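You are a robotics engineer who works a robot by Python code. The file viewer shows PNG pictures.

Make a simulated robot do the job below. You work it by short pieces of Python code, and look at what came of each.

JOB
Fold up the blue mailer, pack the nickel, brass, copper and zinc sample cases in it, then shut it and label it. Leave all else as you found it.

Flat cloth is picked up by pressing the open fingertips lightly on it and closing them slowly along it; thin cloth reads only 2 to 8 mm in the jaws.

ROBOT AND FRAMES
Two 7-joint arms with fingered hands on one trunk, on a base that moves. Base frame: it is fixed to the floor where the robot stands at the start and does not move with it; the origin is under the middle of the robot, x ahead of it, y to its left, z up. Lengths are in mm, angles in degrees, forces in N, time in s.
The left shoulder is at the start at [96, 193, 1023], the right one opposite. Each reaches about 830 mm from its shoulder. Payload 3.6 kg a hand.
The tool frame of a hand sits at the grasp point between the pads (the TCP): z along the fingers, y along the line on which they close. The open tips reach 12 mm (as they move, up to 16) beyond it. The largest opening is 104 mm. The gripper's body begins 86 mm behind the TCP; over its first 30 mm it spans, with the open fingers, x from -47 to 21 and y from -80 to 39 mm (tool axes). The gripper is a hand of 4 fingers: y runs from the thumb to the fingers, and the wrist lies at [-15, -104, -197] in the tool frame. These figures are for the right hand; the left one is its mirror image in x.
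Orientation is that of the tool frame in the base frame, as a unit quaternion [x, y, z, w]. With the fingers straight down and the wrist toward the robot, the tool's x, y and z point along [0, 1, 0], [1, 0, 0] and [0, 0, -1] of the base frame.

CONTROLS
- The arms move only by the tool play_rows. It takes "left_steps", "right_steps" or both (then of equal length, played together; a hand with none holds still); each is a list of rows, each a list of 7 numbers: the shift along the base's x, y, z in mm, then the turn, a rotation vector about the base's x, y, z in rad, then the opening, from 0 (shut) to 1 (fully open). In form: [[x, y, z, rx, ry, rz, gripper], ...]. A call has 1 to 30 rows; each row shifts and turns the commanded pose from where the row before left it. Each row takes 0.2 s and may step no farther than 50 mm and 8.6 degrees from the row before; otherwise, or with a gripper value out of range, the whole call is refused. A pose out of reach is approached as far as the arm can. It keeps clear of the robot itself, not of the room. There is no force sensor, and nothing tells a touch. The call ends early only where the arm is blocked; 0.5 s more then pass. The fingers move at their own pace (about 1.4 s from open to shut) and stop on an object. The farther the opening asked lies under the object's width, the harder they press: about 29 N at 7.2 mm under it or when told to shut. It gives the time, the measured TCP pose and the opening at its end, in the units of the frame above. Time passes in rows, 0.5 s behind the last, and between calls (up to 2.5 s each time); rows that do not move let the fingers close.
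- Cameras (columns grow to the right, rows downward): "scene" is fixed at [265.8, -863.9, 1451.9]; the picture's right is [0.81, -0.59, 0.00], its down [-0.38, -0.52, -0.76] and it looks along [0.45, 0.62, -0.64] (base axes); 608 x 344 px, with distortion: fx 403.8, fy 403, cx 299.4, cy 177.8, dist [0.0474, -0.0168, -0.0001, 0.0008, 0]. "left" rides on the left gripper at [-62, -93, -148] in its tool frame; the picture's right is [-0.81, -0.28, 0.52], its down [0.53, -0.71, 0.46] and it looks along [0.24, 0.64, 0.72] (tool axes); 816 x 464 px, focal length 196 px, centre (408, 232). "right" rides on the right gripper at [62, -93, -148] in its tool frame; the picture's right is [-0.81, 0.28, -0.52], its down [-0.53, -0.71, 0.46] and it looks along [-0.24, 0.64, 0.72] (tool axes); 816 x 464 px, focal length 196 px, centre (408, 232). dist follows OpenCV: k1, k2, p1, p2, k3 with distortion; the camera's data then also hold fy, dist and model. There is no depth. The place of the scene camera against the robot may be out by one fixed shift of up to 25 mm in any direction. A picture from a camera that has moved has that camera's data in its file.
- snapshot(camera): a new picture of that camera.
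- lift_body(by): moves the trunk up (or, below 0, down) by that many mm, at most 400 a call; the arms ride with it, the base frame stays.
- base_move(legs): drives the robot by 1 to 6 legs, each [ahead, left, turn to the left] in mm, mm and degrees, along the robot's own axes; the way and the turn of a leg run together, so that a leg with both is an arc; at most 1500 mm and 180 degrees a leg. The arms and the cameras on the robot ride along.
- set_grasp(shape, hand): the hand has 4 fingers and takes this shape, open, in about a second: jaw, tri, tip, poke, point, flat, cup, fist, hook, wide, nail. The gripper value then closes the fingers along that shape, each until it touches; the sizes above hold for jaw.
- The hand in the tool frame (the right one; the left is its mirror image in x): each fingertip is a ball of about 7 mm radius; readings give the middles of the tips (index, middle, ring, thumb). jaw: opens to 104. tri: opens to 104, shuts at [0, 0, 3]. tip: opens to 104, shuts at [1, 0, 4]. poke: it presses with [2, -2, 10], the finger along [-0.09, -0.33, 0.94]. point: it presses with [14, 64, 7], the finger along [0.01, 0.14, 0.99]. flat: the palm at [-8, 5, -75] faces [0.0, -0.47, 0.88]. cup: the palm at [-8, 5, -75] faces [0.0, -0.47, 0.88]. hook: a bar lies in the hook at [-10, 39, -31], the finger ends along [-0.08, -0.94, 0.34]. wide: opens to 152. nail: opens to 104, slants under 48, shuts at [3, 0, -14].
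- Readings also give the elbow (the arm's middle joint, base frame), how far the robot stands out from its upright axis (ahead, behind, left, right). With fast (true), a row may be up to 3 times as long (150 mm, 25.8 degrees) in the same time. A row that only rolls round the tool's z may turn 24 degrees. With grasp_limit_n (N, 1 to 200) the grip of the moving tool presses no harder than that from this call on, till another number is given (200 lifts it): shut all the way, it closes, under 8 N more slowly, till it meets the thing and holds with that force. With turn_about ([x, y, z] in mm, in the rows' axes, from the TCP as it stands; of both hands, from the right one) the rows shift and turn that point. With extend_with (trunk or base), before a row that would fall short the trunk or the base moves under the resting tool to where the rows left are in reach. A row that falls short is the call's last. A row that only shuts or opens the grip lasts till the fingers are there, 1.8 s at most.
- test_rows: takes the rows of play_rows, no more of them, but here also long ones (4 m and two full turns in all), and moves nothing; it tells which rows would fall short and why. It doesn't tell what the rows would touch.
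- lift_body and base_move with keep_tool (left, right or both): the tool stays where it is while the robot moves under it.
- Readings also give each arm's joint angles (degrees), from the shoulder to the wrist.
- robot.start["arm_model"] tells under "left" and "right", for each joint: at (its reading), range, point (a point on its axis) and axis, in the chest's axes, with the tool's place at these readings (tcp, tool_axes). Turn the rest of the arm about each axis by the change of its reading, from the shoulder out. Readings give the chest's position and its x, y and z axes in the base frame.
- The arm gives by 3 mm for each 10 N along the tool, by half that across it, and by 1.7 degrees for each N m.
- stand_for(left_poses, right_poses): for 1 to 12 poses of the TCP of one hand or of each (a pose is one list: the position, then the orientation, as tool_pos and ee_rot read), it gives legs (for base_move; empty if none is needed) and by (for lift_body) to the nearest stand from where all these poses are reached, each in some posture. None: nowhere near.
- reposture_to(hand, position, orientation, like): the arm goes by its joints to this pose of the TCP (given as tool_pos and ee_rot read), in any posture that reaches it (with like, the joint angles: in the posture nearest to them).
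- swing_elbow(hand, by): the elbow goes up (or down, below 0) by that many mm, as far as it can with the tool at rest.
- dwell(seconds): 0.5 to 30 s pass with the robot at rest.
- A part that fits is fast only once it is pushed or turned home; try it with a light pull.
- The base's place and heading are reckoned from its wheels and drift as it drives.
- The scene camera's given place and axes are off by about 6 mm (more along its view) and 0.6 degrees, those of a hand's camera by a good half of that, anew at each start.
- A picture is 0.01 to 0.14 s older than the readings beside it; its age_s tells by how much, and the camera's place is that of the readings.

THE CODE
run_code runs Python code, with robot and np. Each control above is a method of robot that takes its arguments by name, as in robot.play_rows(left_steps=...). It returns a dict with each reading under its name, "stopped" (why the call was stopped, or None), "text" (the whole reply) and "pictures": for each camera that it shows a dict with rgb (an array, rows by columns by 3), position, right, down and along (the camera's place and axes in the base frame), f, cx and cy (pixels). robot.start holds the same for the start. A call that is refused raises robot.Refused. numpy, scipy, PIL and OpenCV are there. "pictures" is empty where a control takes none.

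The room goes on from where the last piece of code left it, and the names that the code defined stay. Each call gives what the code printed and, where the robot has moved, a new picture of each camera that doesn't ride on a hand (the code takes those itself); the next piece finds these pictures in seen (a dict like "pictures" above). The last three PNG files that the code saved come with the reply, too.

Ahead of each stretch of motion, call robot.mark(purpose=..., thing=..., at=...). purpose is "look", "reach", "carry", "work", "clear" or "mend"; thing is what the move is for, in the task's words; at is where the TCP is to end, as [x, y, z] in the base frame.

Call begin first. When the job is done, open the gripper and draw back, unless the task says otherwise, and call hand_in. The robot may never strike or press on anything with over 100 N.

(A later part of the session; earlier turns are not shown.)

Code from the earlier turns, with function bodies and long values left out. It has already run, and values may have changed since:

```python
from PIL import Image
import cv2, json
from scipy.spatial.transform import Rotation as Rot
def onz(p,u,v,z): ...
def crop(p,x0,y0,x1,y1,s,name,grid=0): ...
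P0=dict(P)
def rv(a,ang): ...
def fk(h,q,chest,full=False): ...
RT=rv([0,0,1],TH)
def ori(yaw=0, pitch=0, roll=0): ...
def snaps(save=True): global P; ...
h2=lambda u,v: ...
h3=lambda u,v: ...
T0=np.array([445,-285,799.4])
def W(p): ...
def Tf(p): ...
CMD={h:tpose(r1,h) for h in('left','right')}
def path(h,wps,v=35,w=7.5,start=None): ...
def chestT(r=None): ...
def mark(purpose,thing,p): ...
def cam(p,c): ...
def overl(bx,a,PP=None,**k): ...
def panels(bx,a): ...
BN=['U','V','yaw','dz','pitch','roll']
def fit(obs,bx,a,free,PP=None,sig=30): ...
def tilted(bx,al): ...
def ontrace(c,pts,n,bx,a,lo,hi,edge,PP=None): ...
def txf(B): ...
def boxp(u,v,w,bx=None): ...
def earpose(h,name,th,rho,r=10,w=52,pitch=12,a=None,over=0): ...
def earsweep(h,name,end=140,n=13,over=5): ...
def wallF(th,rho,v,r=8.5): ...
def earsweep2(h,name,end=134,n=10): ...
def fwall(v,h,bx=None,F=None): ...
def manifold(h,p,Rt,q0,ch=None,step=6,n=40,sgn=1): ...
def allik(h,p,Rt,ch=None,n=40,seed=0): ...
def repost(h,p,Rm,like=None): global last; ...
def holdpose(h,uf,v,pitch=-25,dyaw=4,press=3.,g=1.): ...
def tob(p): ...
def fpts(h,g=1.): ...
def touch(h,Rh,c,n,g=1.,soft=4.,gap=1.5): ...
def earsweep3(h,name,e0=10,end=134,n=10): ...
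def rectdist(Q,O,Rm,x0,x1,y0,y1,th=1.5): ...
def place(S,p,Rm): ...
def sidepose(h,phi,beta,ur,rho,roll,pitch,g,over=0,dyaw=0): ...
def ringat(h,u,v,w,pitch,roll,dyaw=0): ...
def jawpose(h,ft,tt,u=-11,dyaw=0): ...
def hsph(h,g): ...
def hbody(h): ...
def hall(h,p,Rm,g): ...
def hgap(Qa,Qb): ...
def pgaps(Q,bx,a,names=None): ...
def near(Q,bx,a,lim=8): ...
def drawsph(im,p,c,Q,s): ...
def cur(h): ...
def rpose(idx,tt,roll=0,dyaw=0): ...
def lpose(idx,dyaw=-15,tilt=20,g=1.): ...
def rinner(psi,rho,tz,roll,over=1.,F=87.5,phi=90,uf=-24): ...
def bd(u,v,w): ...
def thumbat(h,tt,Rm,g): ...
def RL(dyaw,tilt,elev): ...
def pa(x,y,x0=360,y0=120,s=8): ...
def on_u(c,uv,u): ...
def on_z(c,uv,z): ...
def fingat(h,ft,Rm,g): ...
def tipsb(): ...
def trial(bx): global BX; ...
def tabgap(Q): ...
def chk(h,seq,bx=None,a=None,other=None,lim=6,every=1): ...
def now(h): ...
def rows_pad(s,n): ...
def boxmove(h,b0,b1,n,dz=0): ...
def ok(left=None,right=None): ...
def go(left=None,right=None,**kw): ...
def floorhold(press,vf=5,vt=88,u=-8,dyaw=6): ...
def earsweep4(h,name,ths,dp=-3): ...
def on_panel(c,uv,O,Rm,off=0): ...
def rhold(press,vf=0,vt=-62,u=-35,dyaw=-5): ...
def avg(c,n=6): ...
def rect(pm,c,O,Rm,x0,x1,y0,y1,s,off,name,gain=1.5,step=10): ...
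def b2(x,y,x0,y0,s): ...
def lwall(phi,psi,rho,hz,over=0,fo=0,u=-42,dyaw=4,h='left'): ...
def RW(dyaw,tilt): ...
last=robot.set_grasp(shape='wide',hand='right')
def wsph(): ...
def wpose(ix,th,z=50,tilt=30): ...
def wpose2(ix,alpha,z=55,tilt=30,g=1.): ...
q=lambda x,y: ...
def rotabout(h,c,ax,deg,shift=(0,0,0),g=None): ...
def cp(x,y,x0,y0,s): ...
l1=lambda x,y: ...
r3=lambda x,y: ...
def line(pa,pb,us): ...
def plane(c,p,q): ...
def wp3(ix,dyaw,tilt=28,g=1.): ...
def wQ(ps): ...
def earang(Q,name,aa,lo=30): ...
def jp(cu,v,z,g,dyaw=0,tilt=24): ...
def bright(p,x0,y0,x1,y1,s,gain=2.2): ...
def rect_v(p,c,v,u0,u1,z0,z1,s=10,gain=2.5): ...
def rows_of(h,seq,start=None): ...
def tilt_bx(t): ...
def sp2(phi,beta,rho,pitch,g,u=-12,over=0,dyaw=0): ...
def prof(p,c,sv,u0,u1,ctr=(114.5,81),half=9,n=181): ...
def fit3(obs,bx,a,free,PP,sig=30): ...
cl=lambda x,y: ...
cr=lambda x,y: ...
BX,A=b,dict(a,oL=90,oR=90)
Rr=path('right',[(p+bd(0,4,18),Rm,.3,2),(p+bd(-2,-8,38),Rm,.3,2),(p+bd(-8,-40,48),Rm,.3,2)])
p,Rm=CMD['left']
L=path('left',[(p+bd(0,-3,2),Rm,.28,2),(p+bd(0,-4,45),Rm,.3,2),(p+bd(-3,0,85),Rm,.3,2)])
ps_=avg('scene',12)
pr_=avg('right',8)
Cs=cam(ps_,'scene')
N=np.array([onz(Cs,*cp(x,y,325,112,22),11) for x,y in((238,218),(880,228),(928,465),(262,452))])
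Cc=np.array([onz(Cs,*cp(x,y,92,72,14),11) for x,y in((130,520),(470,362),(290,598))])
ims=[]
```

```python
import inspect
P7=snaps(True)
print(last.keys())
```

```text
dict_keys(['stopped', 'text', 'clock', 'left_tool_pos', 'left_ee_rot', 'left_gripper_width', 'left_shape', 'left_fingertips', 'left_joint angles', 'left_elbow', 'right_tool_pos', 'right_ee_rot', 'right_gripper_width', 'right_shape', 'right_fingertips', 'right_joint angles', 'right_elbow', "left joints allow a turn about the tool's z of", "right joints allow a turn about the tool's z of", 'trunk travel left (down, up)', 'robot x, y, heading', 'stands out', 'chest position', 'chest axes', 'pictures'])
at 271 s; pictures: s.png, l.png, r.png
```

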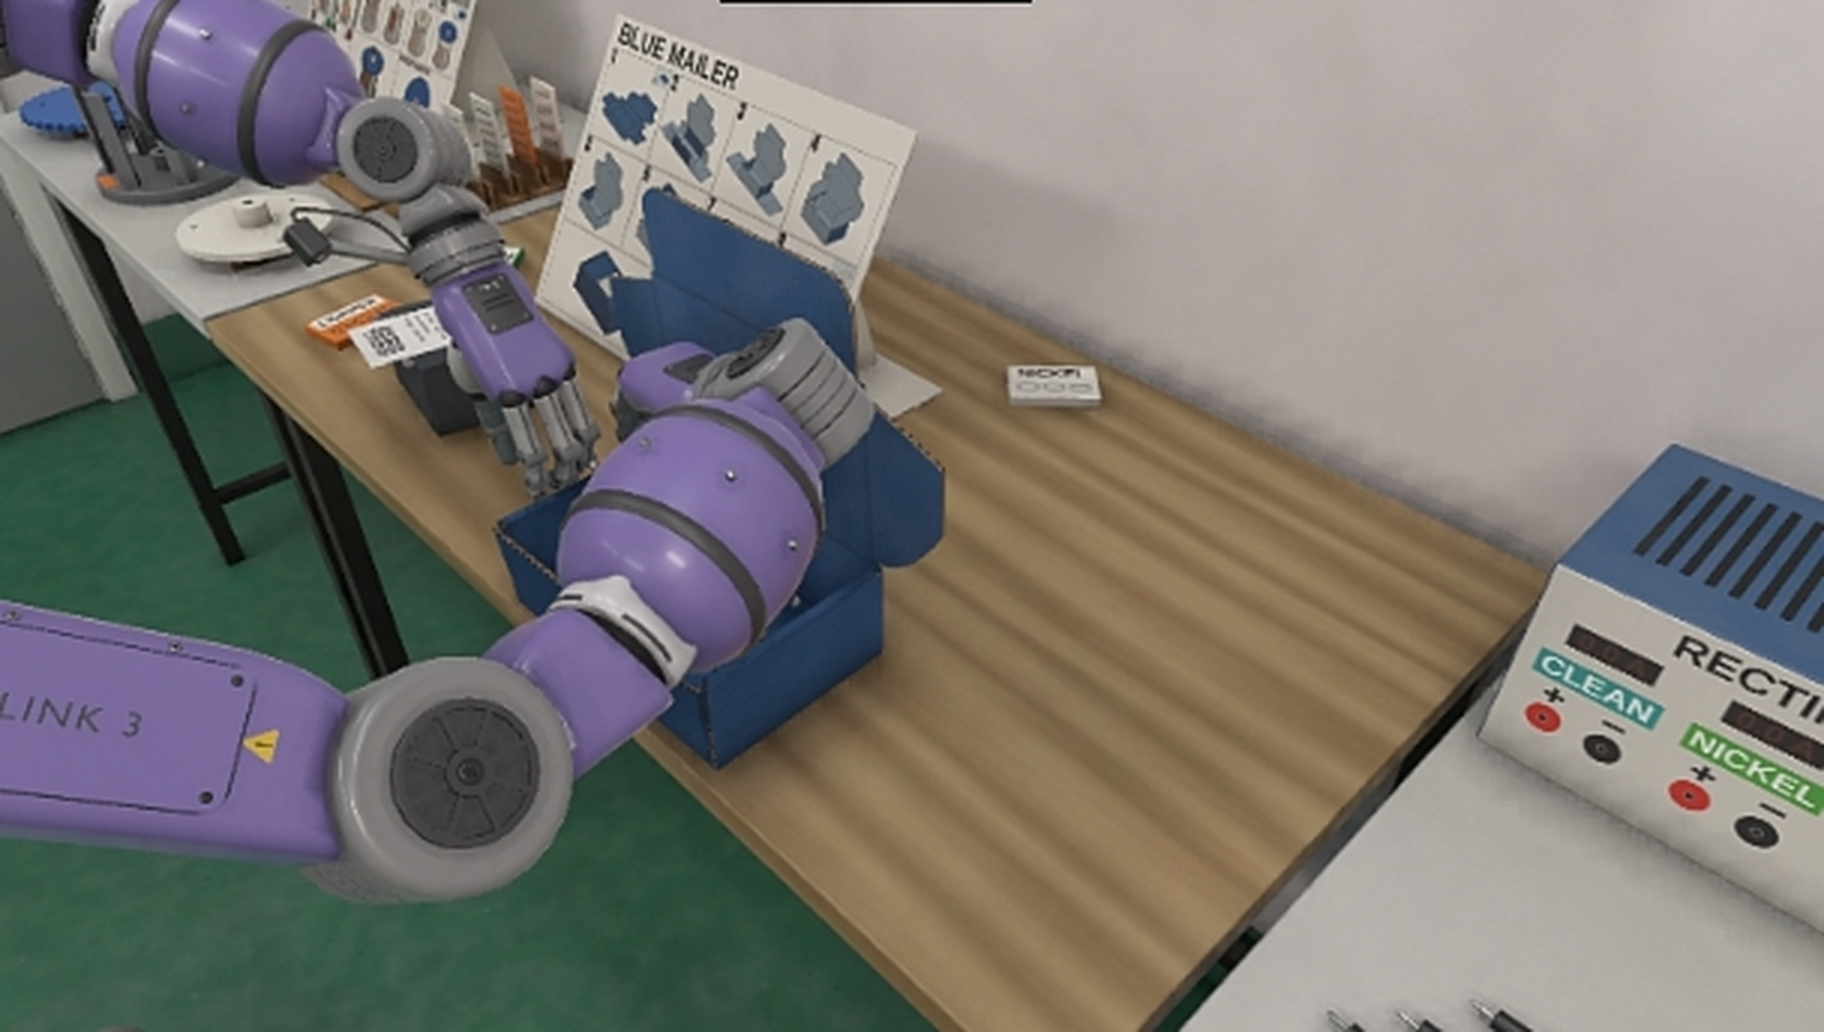

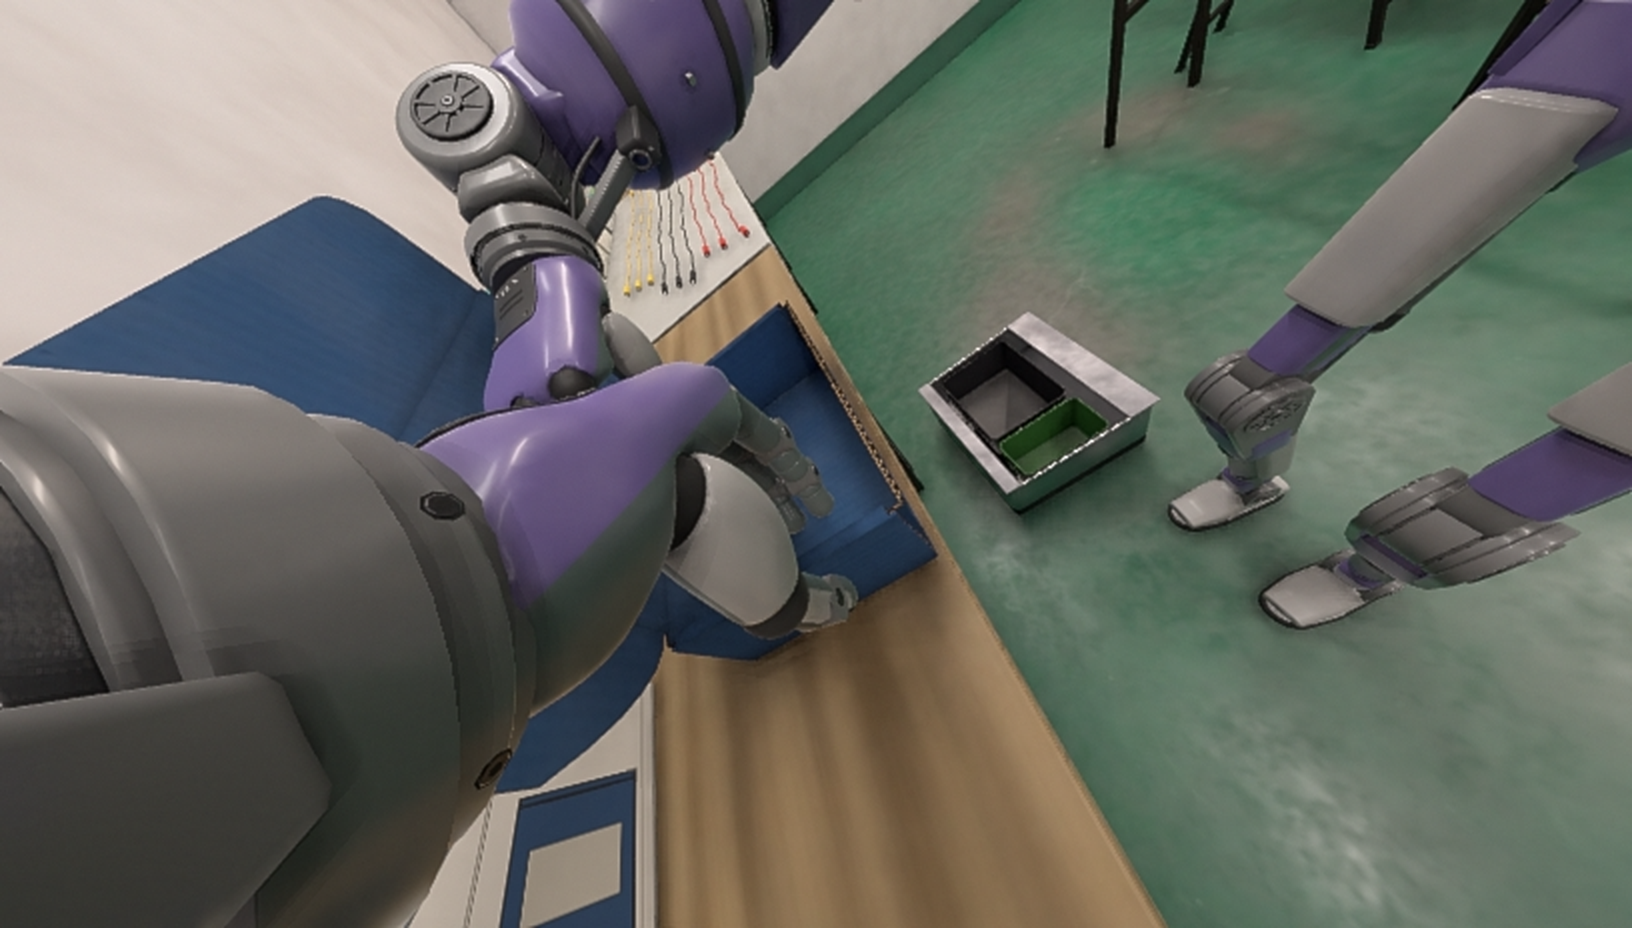

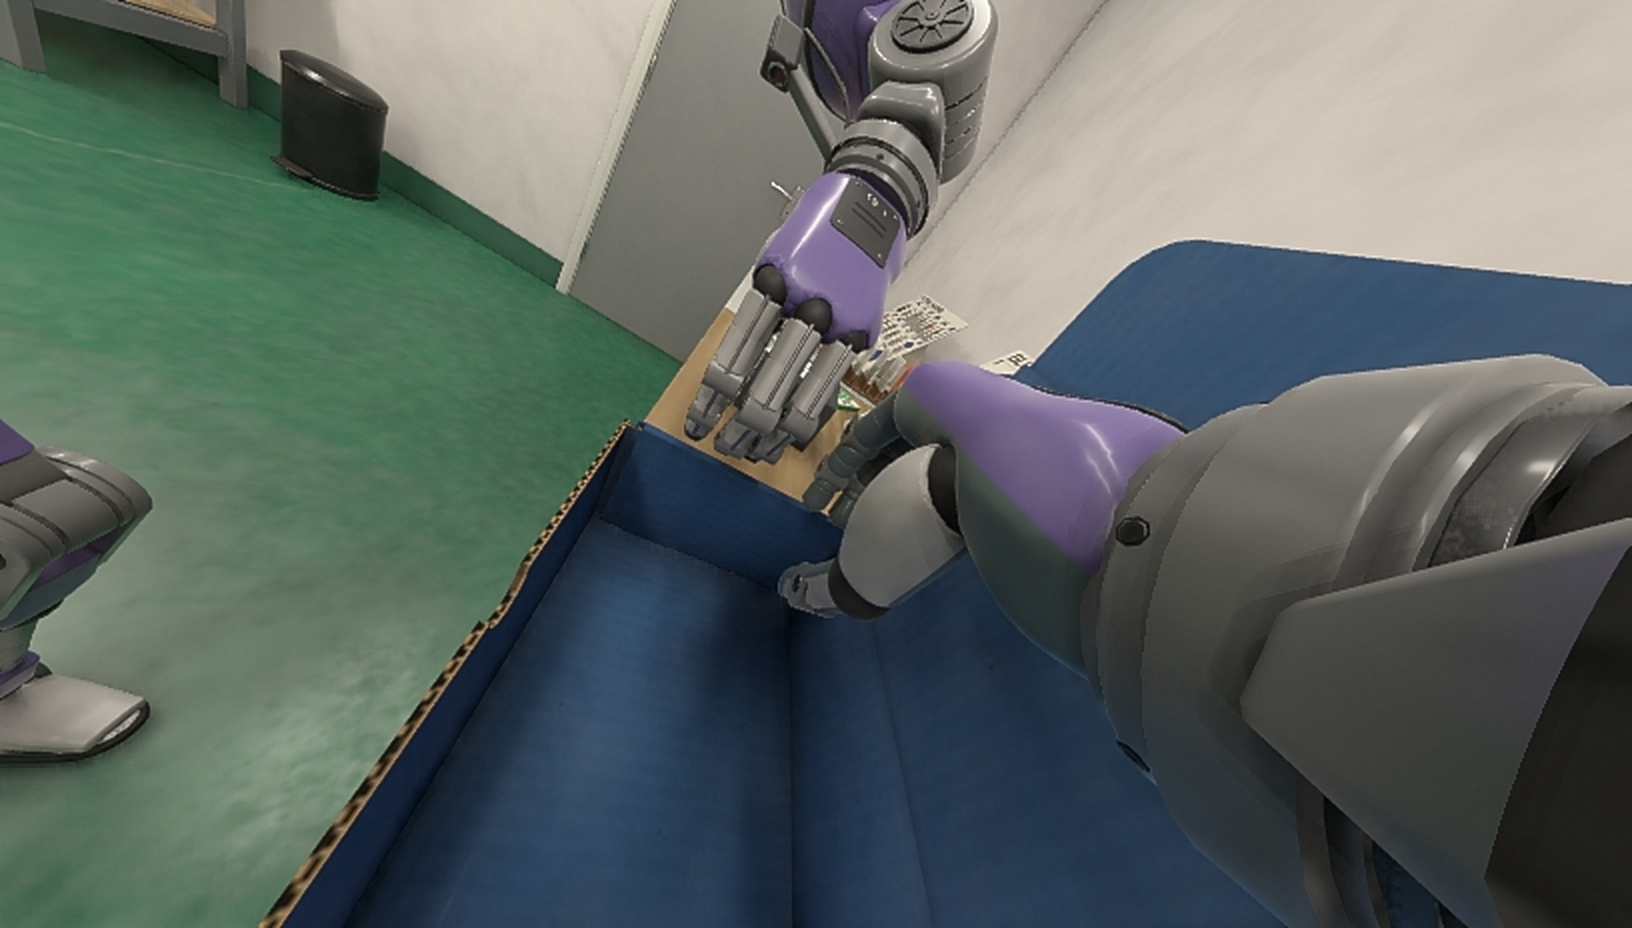

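```python
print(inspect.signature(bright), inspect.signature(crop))
print(last['text'])
Image.fromarray(P0['scene']['rgb']).resize((1824,1032),Image.BICUBIC).save('a.png')
Image.fromarray(P0['left']['rgb']).resize((1632,928),Image.BICUBIC).save('b.png')
Image.fromarray(P0['right']['rgb']).resize((1632,928),Image.BICUBIC).save('c.png')
```

```text
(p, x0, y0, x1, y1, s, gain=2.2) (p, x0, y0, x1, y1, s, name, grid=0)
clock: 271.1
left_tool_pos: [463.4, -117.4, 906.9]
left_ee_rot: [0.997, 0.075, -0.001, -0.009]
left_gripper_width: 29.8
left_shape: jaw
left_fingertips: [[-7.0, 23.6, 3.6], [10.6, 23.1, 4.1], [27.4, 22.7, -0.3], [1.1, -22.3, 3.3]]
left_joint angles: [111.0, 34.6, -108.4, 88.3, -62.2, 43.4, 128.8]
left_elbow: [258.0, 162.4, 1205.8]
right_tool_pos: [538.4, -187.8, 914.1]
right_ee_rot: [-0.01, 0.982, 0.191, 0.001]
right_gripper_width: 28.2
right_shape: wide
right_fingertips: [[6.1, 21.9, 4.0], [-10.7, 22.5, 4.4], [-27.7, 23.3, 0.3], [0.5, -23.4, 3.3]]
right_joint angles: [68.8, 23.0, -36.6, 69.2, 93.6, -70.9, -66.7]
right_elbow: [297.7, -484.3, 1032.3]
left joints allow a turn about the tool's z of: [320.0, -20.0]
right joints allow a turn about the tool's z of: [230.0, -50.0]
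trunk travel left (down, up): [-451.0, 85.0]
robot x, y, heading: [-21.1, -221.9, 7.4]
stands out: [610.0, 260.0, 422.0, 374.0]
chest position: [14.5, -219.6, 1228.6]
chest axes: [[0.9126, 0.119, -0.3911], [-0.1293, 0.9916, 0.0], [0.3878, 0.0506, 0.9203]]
at 271 s; pictures: a.png, b.png, c.png
```

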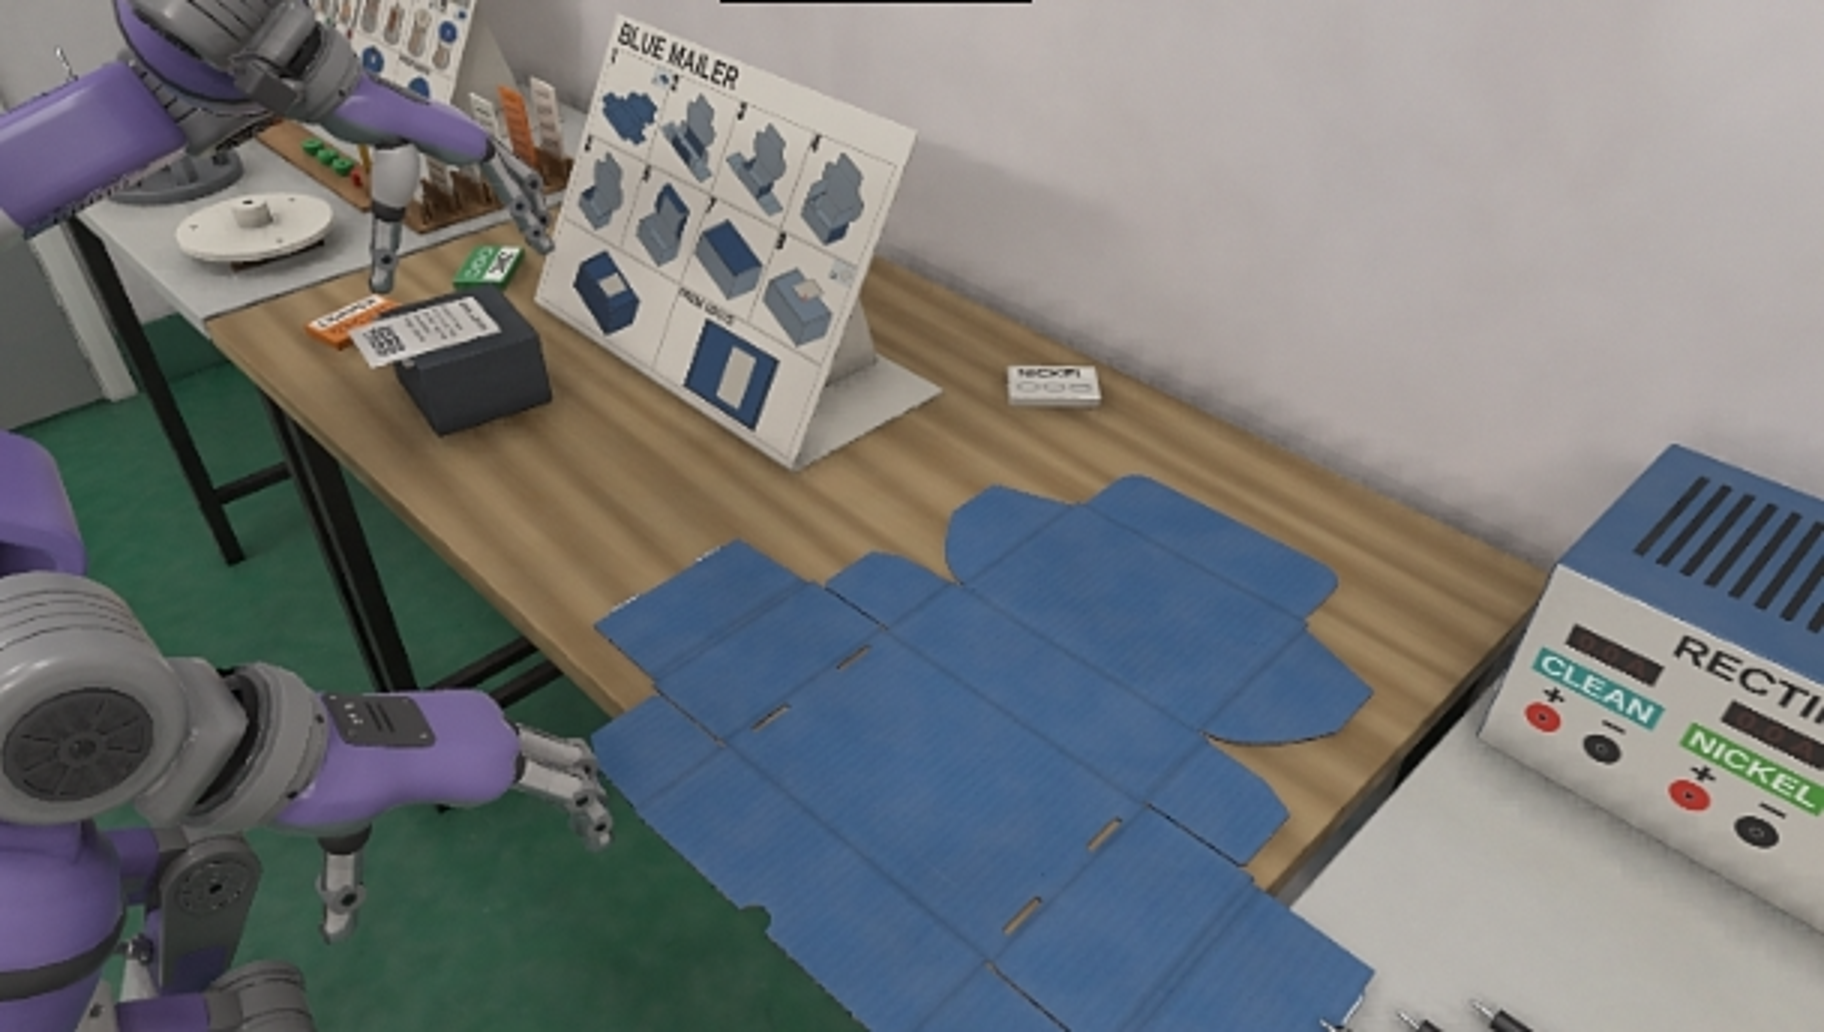

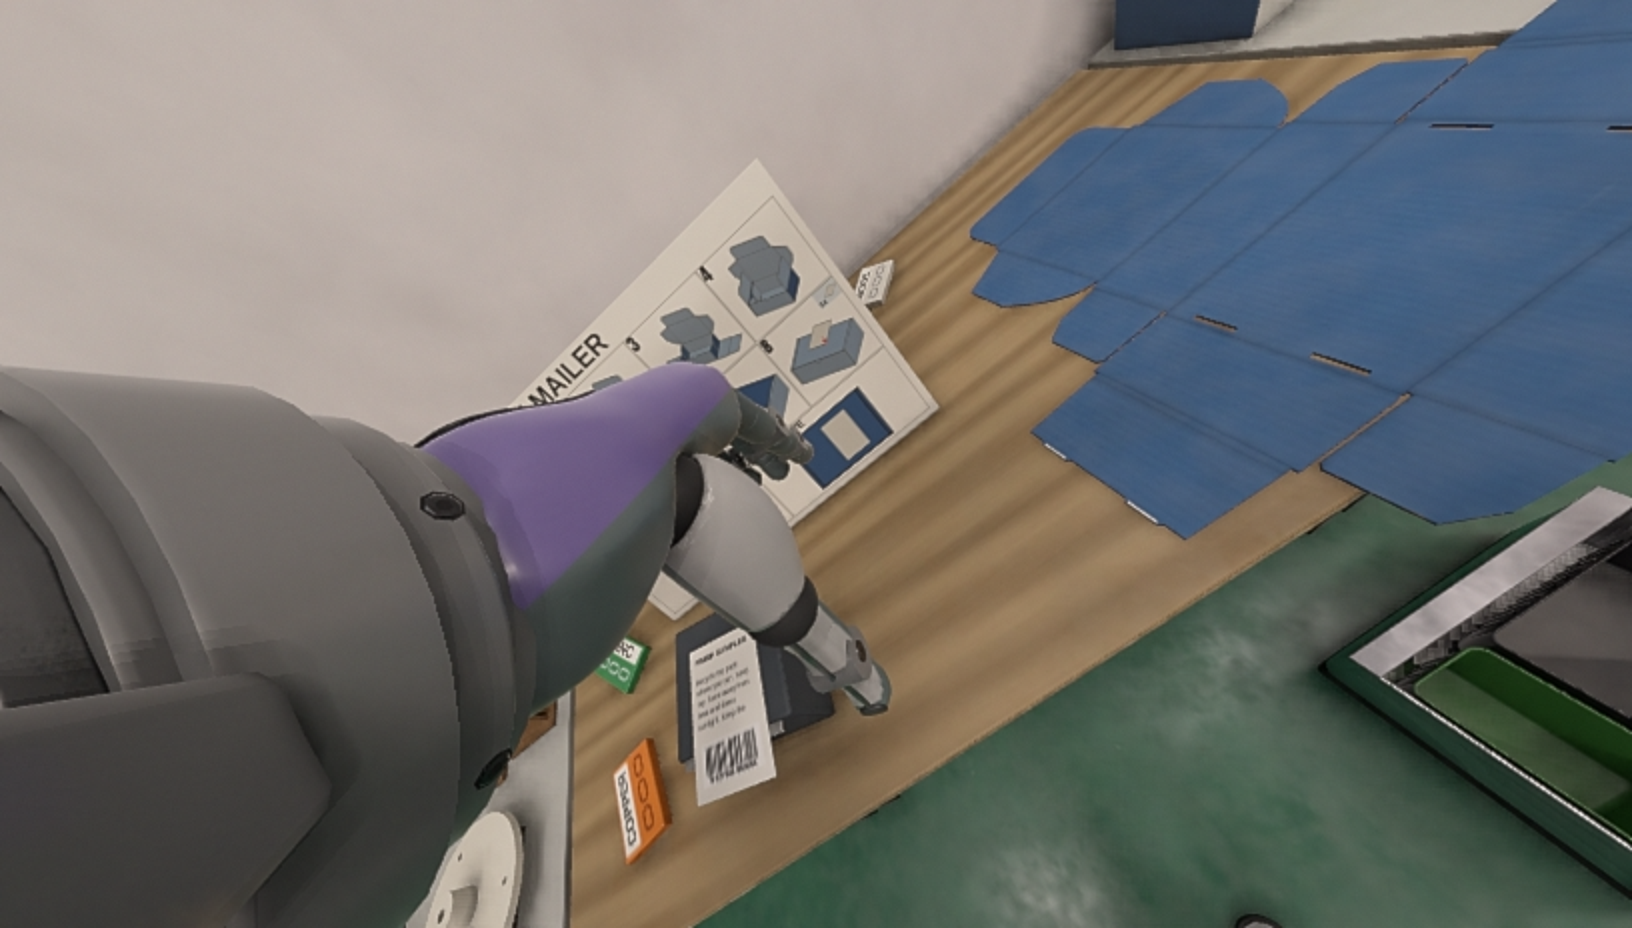

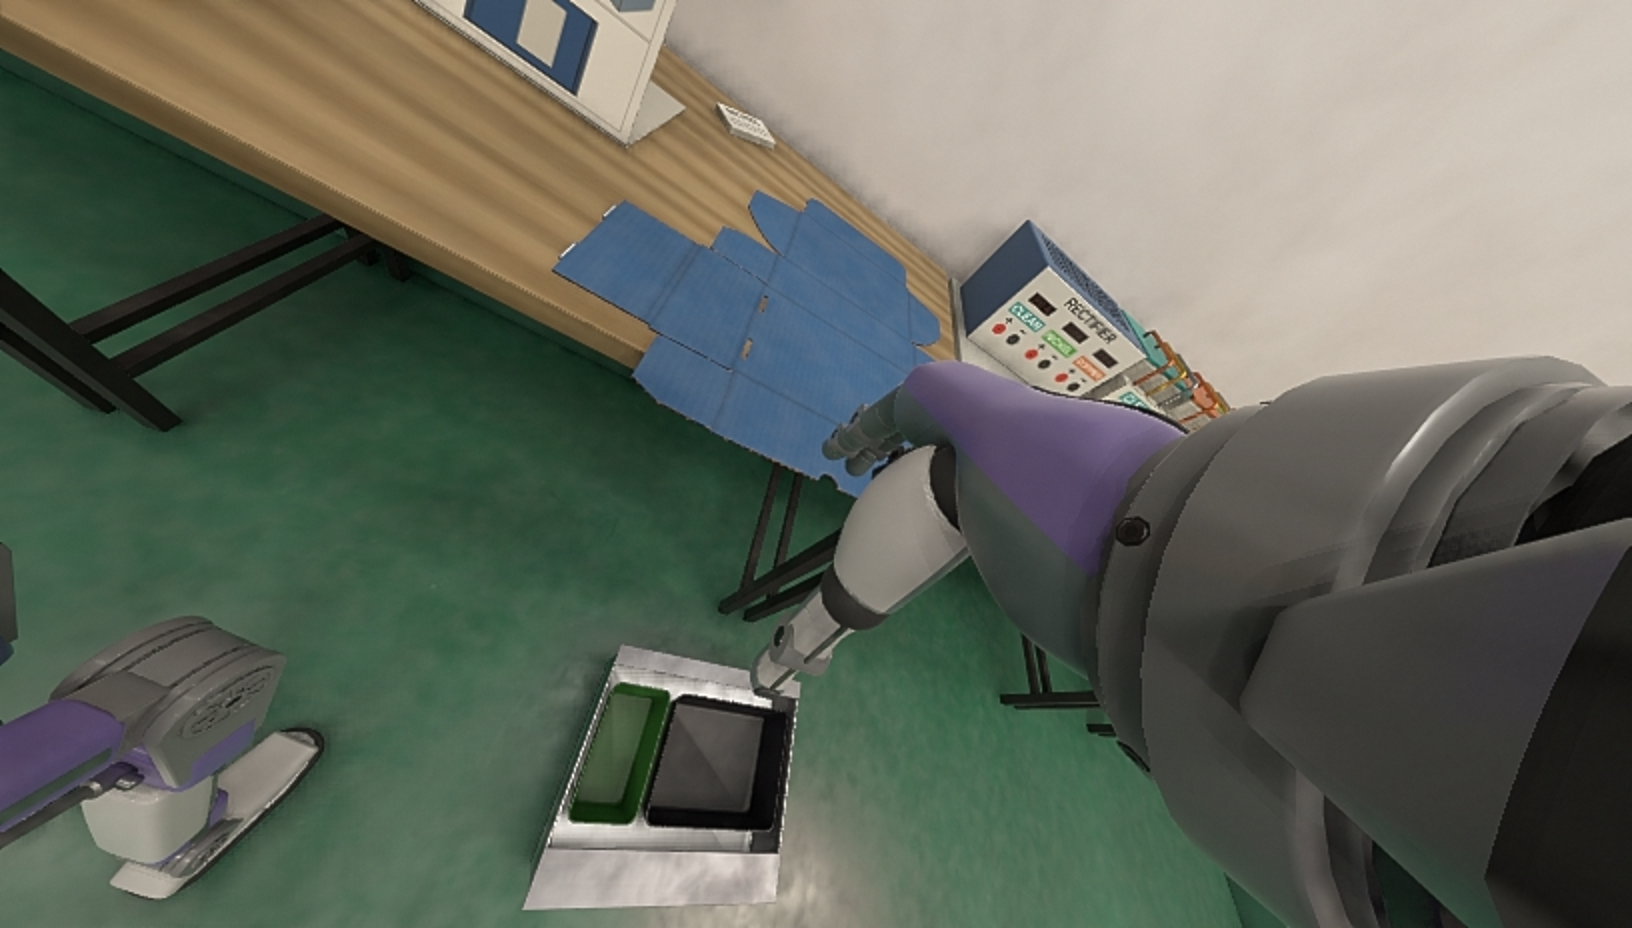

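```python
print(T0,RT.round(3))
Cs=cam(P0['scene'],'scene'); print('scene pos',Cs['position'].round())
for nm,uv in dict(cardBL=(537,303),cardBR=(795,470),footR=(942,391),wallL=(575,108),tabL=(207,322),wallcard=(880,258)).items(): print(nm,onz(Cs,*h3(*uv),0.6).round())
for nm,uv in dict(cardTL=(617,14),cardTR=(917,132)).items(): print(nm,'shadow',onz(Cs,*h3(*uv),0.6).round(),'at262',onz(Cs,*h3(*uv),262).round())
Cl=cam(P7['left'],'left'); zf=Tf([0,0,0])[2]
for nm,uv in dict(trayA=(1022,512),trayB=(1146,437),toeR=(1170,515),heelR=(1288,487),toeL=(1262,600)).items(): print(nm,onz(Cl,*h2(*uv),zf+ (0 if 'tray' in nm else 15)).round())
Cr=cam(P0['right'],'right')
for nm,uv in dict(legL1=(175,430),legL2=(105,412),legLback=(400,280),legR1=(725,612),legR2=(748,620)).items(): print(nm,onz(Cr,*h2(*uv),zf).round())
```

```text
[ 445.  -285.   799.4] [[ 0.989 -0.15   0.   ]
 [ 0.15   0.989  0.   ]
 [ 0.     0.     1.   ]]
(p, z, x0, x1, y0, y1, s, name=None, grid=50)
scene pos [-264. -535.  635.]
cardBL [271. 549.   1.]
cardBR [273. 135.   1.]
footR [457. 134.   1.]
wallL [609. 996.   1.]
tabL [  8. 742.   1.]
wallcard [605. 373.   1.]
cardTL shadow [8.940e+02 1.308e+03 1.000e+00] at262 [417. 549. 262.]
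cardTR shadow [897. 605.   1.] at262 [419. 135. 262.]
trayA [-137. -149. -799.]
trayB [-462. -167. -799.]
toeR [-367.   11. -784.]
heelR [-549.   58. -784.]
toeL [-368.  203. -784.]
legL1 [  46.  699. -799.]
legL2 [  38.  779. -799.]
legLback [ 566.  708. -799.]
legR1 [  38. -368. -799.]
legR2 [  37. -437. -799.]
at 271 s; pictures: none, as the robot has not moved
```

```python
P=P7
pl,fr=panels(BX,A); print(list(pl.keys())); print(A)
overl(BX,A)
for k in ['F','B','lid','wR','wL','tuck']: print(k,np.round(pl[k]).tolist())
q=np.array(last['right_joint angles']); pp,RR,pts,axs=fk('right',q,chestT(),True); print(pts.round(),pp.round())
```

```text
['base', 'F', 'eFL', 'eFR', 'B', 'eBL', 'eBR', 'oL', 'sL', 'iL', 'oR', 'sR', 'iR', 'lid', 'tuck', 'wL', 'wR']
{'F': 85.50424535544339, 'B': 87, 'lid': 5.402695474733133, 'oL': 90, 'wL': -6, 'eBL': 90, 'eFL': 90, 'sL': 90, 'iL': 90, 'eFR': 90, 'eBR': 90, 'oR': 90, 'sR': 90, 'iR': 90}
F [[11.0, -73.0, 3.0], [10.0, 156.0, 3.0], [4.0, 156.0, 80.0], [5.0, -73.0, 80.0]]
B [[165.0, -72.0, 3.0], [163.0, 157.0, 3.0], [167.0, 157.0, 80.0], [169.0, -72.0, 80.0]]
lid [[168.0, -64.0, 80.0], [167.0, 149.0, 80.0], [161.0, 149.0, 228.0], [162.0, -64.0, 228.0]]
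wR [[168.0, -64.0, 82.0], [168.0, -82.0, 86.0], [168.0, -100.0, 99.0], [167.0, -117.0, 120.0], [166.0, -132.0, 144.0], [164.0, -132.0, 197.0], [163.0, -64.0, 221.0]]
wL [[167.0, 149.0, 82.0], [169.0, 167.0, 86.0], [170.0, 185.0, 99.0], [171.0, 202.0, 120.0], [171.0, 216.0, 144.0], [169.0, 216.0, 197.0], [161.0, 149.0, 221.0]]
tuck [[162.0, -59.0, 228.0], [161.0, 144.0, 228.0], [159.0, 144.0, 278.0], [158.0, 138.0, 292.0], [158.0, 125.0, 297.0], [159.0, -41.0, 297.0], [160.0, -54.0, 292.0], [160.0, -59.0, 278.0]]
[[-400.    4.  421.]
 [-401.  -64.  421.]
 [-340. -101.  361.]
 [-177. -174.  233.]
 [ -82. -158.  226.]
 [  99.  -89.  257.]
 [ 105.  -42.  229.]] [107.  83. 113.]
at 271 s; pictures: s.png, l.png, r.png
```

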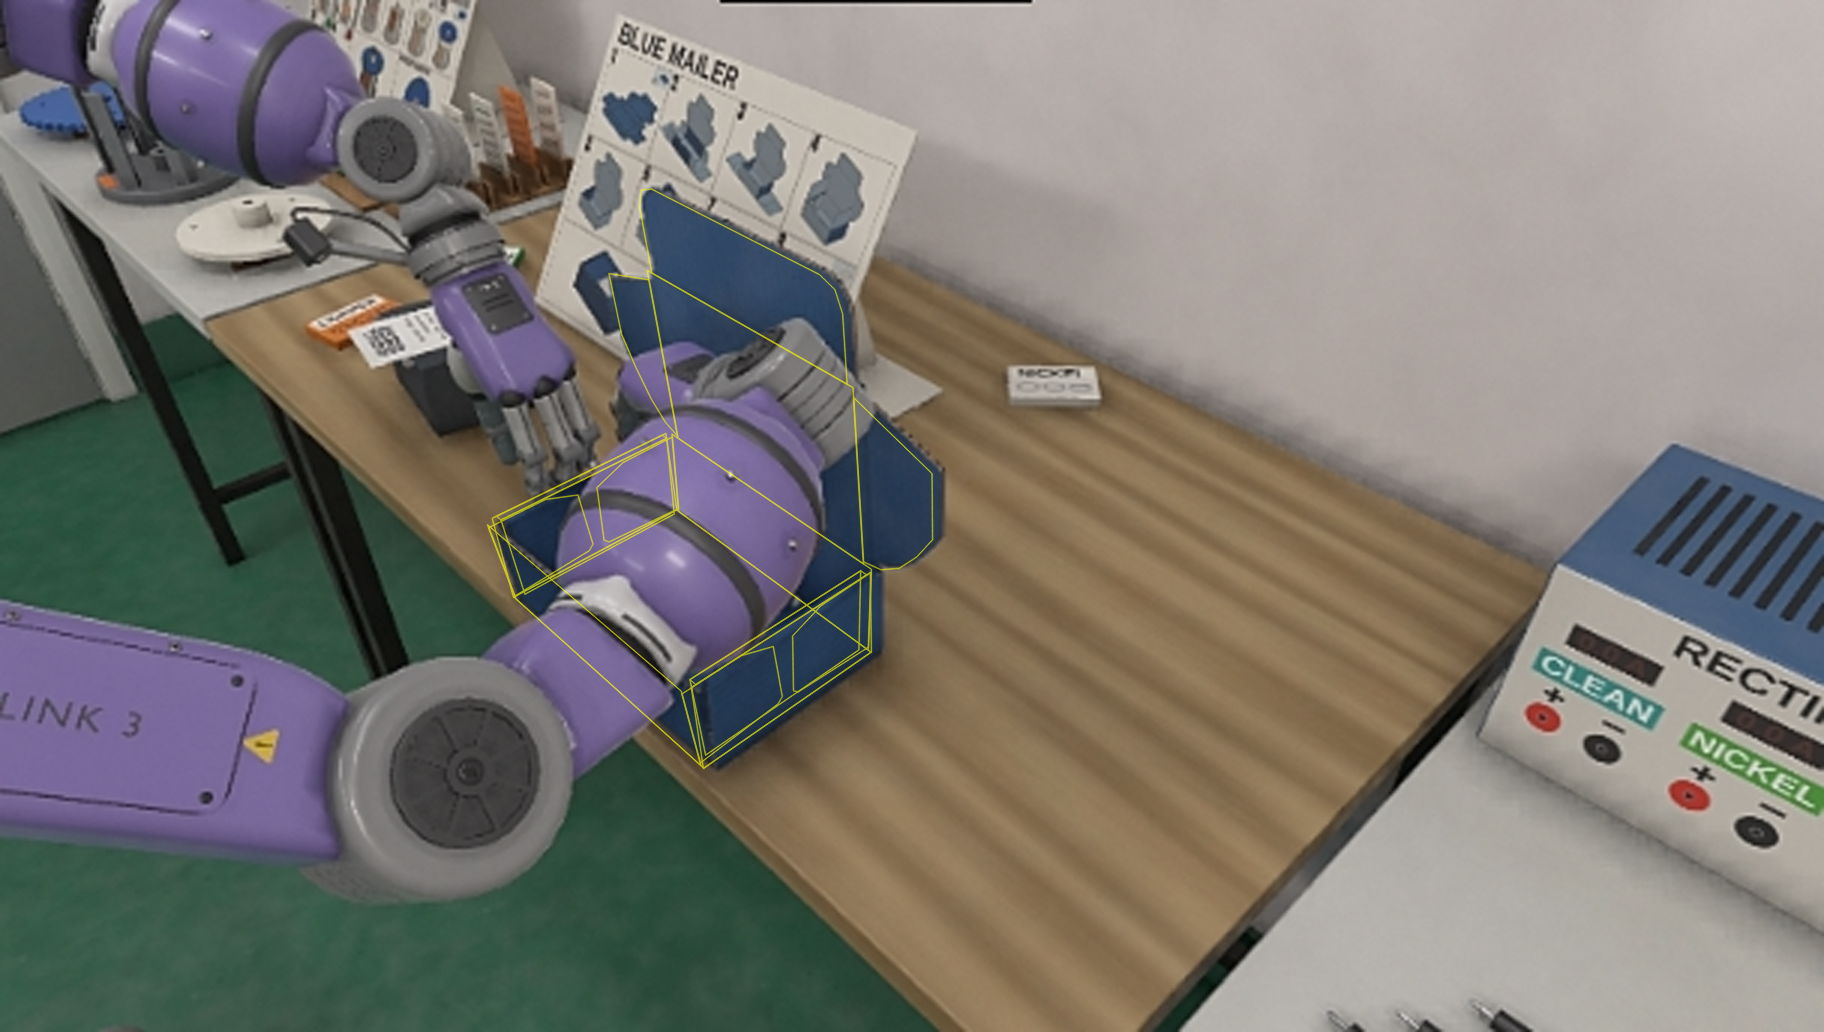

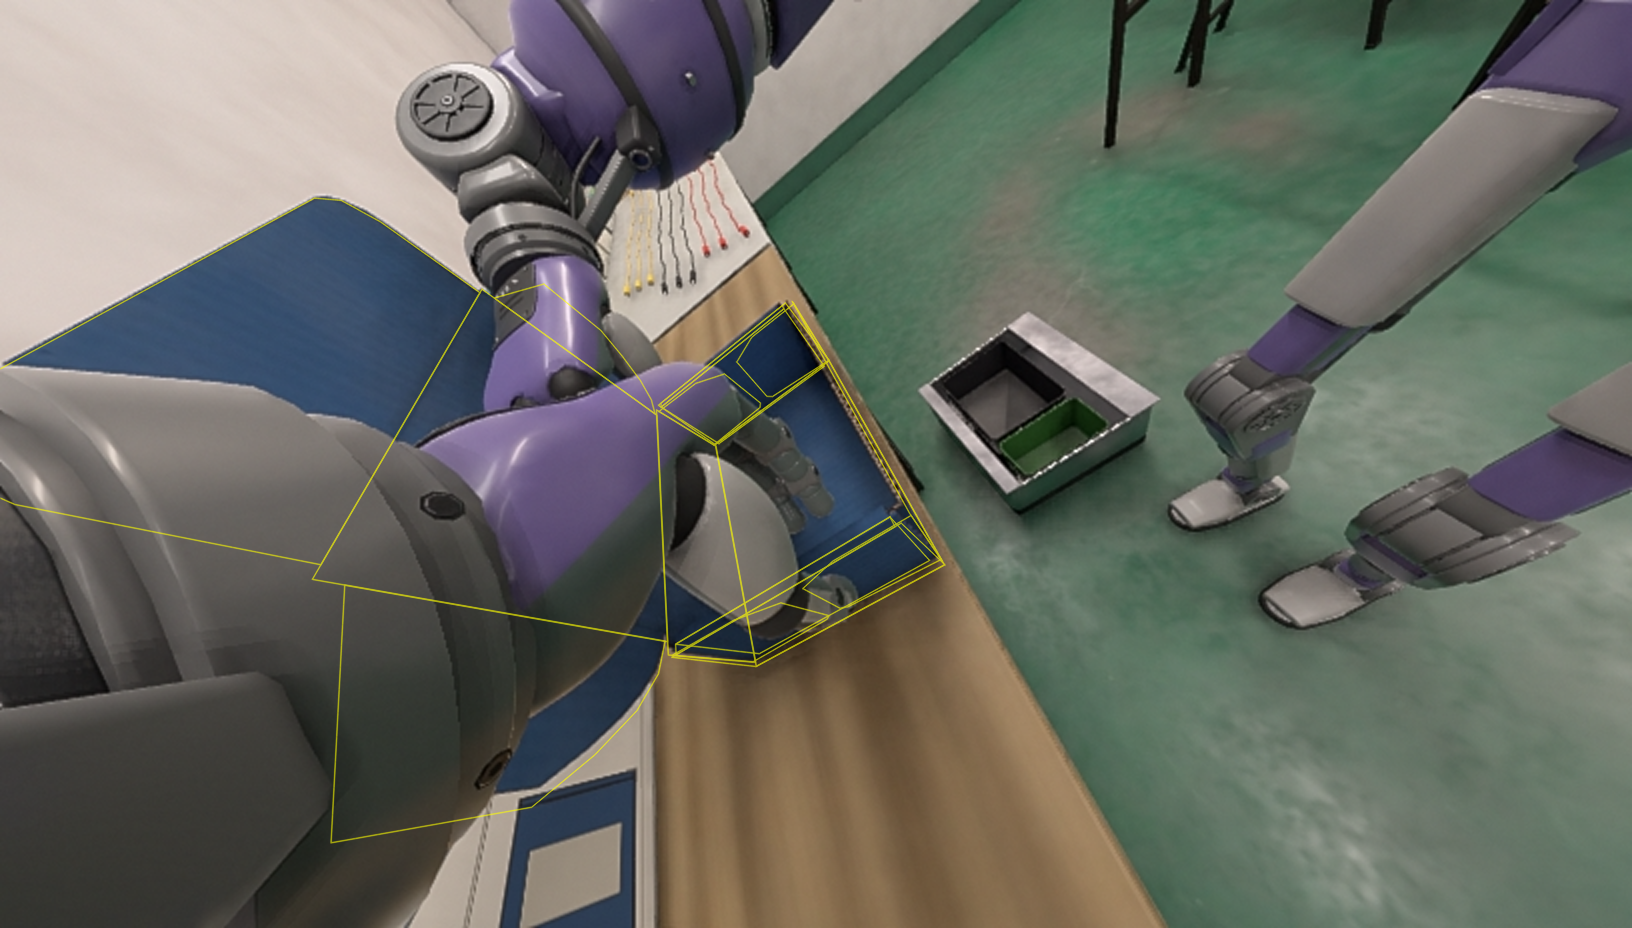

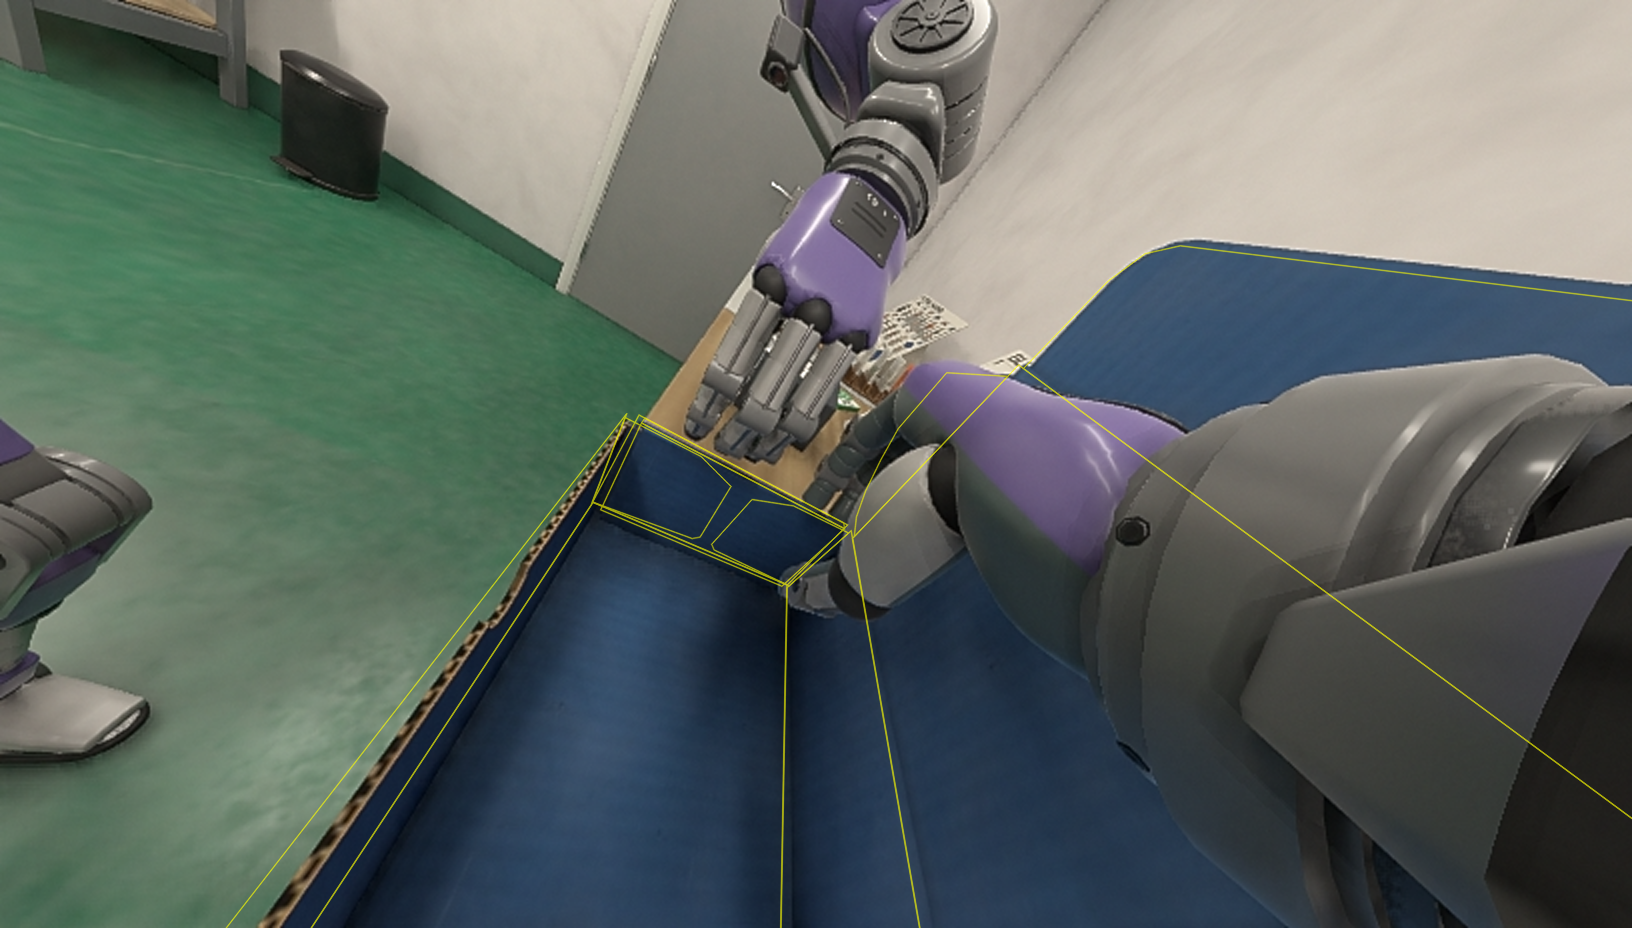

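```python
print(pl['base'].round())
obs=[('scene','base',(-76.7,-117.5),(716,766)),('scene','base',(76.7,-117.5),(881,653)),('scene','F',2,(498,528)),('scene','wR',5,(944,468)),('scene','wR',4,(944,535)),('right','F',2,(627,422)),('left','F',3,(784,303)),('left','base',(-76.7,117.5),(936,555)),('scene','wL',5,(613,280))]
BX,A=fit(obs,BX,A,BN[:3]+['F','lid'])
def basepose(r=None):
    x,y,hd=(r or last)['robot x, y, heading']; p=Tf([x,y,0]); return np.array([p[0],p[1],hd-np.degrees(np.arctan2(RT[1,0],RT[0,0]))])
def chest_at(b,r=None):
    b0=basepose(r); c=chestT(r); Rz=rv([0,0,1],b[2]-b0[2]); o0=np.array([b0[0],b0[1],0]); o1=np.array([b[0],b[1],0])
    return Rz@(c[0]-o0)+o1,Rz@c[1]
def armsph(pts):
    S=[]
    for t in np.linspace(0,1,8): S.append([*(pts[1]+(pts[3]-pts[1])*t),62])
    for t in np.linspace(0,1,9): S.append([*(pts[3]+(pts[5]-pts[3])*t),66 if .3<t<.85 else 52])
    return np.array(S)
print(basepose())
def grasp_pose(h,c,yaw,z=12.6,xo=-3):
    Rm=ori(yaw); s=1 if h=='right' else -1
    return np.array([c[0],c[1],z])-Rm@[s*xo,0,0],Rm
pN,RN=grasp_pose('right',(532.6,60.2),44)
print(pN)
print(robot.stand_for(right_poses=[[*map(float,W(pN)),*map(float,Rot.from_matrix(RT@RN).as_quat())]]))
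for b in [(-150,80,0),(-170,60,15),(-200,60,25),(-200,60,35),(-230,70,45)]:
    ch=chest_at(b); print('base',b)
    for q,mg,el in allik('right',pN,RN,ch,n=25)[:4]:
        pts=fk('right',q,ch,True)[2]; print('   ',q.round().astype(int).tolist(),'mg',round(mg),'sh',pts[1].round(),'el',el.round(),'d',round(np.linalg.norm(pts[5]-pts[1])),near(armsph(pts),BX,A,60))
```

```text
[[ 11. -76.   3.]
 [ 10. 159.   3.]
 [163. 160.   3.]
 [165. -75.   3.]]
fit [90.9, 36.4, 1.4, 1.5, 0.0, 0.0] {'F': 86.7, 'B': 87, 'lid': 5.1, 'oL': 90, 'wL': -6, 'eBL': 90, 'eFL': 90, 'sL': 90, 'iL': 90, 'eFR': 90, 'eBR': 90, 'oR': 90, 'sR': 90, 'iR': 90} res [1.0, 0.9, 0.7, 1.0, 0.7, 0.1, 0.6, 0.4, 1.8]
[-451.3082278   132.48284234   -1.25      ]
[530.51602489  62.3580194   12.6       ]
{'stopped': None, 'text': 'legs: [[375.0, 75.0, 0.0]]\nby: -100.0', 'legs': [[375.0, 75.0, 0.0]], 'by': -100.0, 'pictures': {}}
base (-150, 80, 0)
base (-170, 60, 15)
    [84, 24, -69, 42, 78, -41, -19] mg 40 sh [ -67. -114.  421.] el [ 215. -143.  289.] d 581 {'lid': 42.8, 'tuck': 17.9, 'wR': 35.9}
    [74, 16, -32, 42, 50, -53, -27] mg 39 sh [ -67. -114.  421.] el [ 196. -117.  251.] d 581 {'lid': -3.4, 'tuck': -9.5, 'wR': -12.0}
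    [71, 3, 6, 42, 21, -61, -41] mg 26 sh [ -67. -114.  421.] el [181. -68. 236.] d 581 {'lid': -48.4, 'tuck': -49.8, 'wR': -43.5}
    [77, 19, -42, 42, -123, 50, 156] mg 16 sh [ -67. -114.  421.] el [ 201. -127.  260.] d 581 {'lid': 10.5, 'tuck': -1.3, 'wR': 0.7}
base (-200, 60, 25)
    [82, 35, -66, 43, 82, -40, -21] mg 41 sh [-69. -94. 421.] el [ 214. -137.  292.] d 579 {'lid': 40.3, 'tuck': 11.7, 'wR': 36.7}
    [70, 23, -16, 43, 46, -55, -31] mg 41 sh [-69. -94. 421.] el [ 189. -100.  244.] d 579 {'lid': -22.3, 'tuck': -24.4, 'wR': -25.6}
    [73, 5, 33, 43, 6, -64, -52] mg 28 sh [-69. -94. 421.] el [178. -26. 240.] d 579 {'lid': -47.8, 'tuck': -52.8, 'wR': -16.4}
    [81, -2, 63, 43, -17, -63, -65] mg 21 sh [-69. -94. 421.] el [184.  10. 267.] d 579 {'lid': -20.7, 'tuck': -46.4, 'wR': 29.1}
base (-200, 60, 35)
    [76, 53, -67, 58, 83, -36, -11] mg 56 sh [-44. -69. 421.] el [ 231. -162.  305.] d 554 {'tuck': 27.7, 'wR': 59.9}
    [61, 45, -32, 58, 64, -48, -17] mg 56 sh [-44. -69. 421.] el [ 210. -148.  256.] d 554 {'lid': 22.4, 'tuck': 9.9, 'wR': 7.6}
    [56, 32, -1, 58, 43, -61, -28] mg 54 sh [-44. -69. 421.] el [ 189. -105.  214.] d 554 {'lid': -26.3, 'tuck': -25.2, 'wR': -44.2}
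    [66, 8, 46, 58, 5, -72, -56] mg 31 sh [-44. -69. 421.] el [178.   7. 213.] d 554 {'lid': -53.3, 'tuck': -44.9, 'wR': 8.4}
base (-230, 70, 45)
    [68, 64, -62, 54, 97, -33, -22] mg 52 sh [-54. -30. 421.] el [ 223. -135.  319.] d 561 {'lid': 54.5, 'tuck': 12.9}
    [50, 53, -16, 54, 70, -48, -25] mg 52 sh [-54. -30. 421.] el [ 199. -122.  261.] d 561 {'lid': 5.8, 'tuck': -17.6, 'wR': -0.4}
    [50, 38, 16, 54, 44, -62, -36] mg 52 sh [-54. -30. 421.] el [181. -73. 219.] d 561 {'lid': -50.5, 'tuck': -44.9, 'wR': -51.5}
    [68, 18, 63, 54, 0, -73, -63] mg 41 sh [-54. -30. 421.] el [183.  38. 227.] d 561 {'lid': -46.8, 'tuck': -47.2, 'wL': 45.9, 'wR': 40.9}
at 271 s; pictures: scene
```

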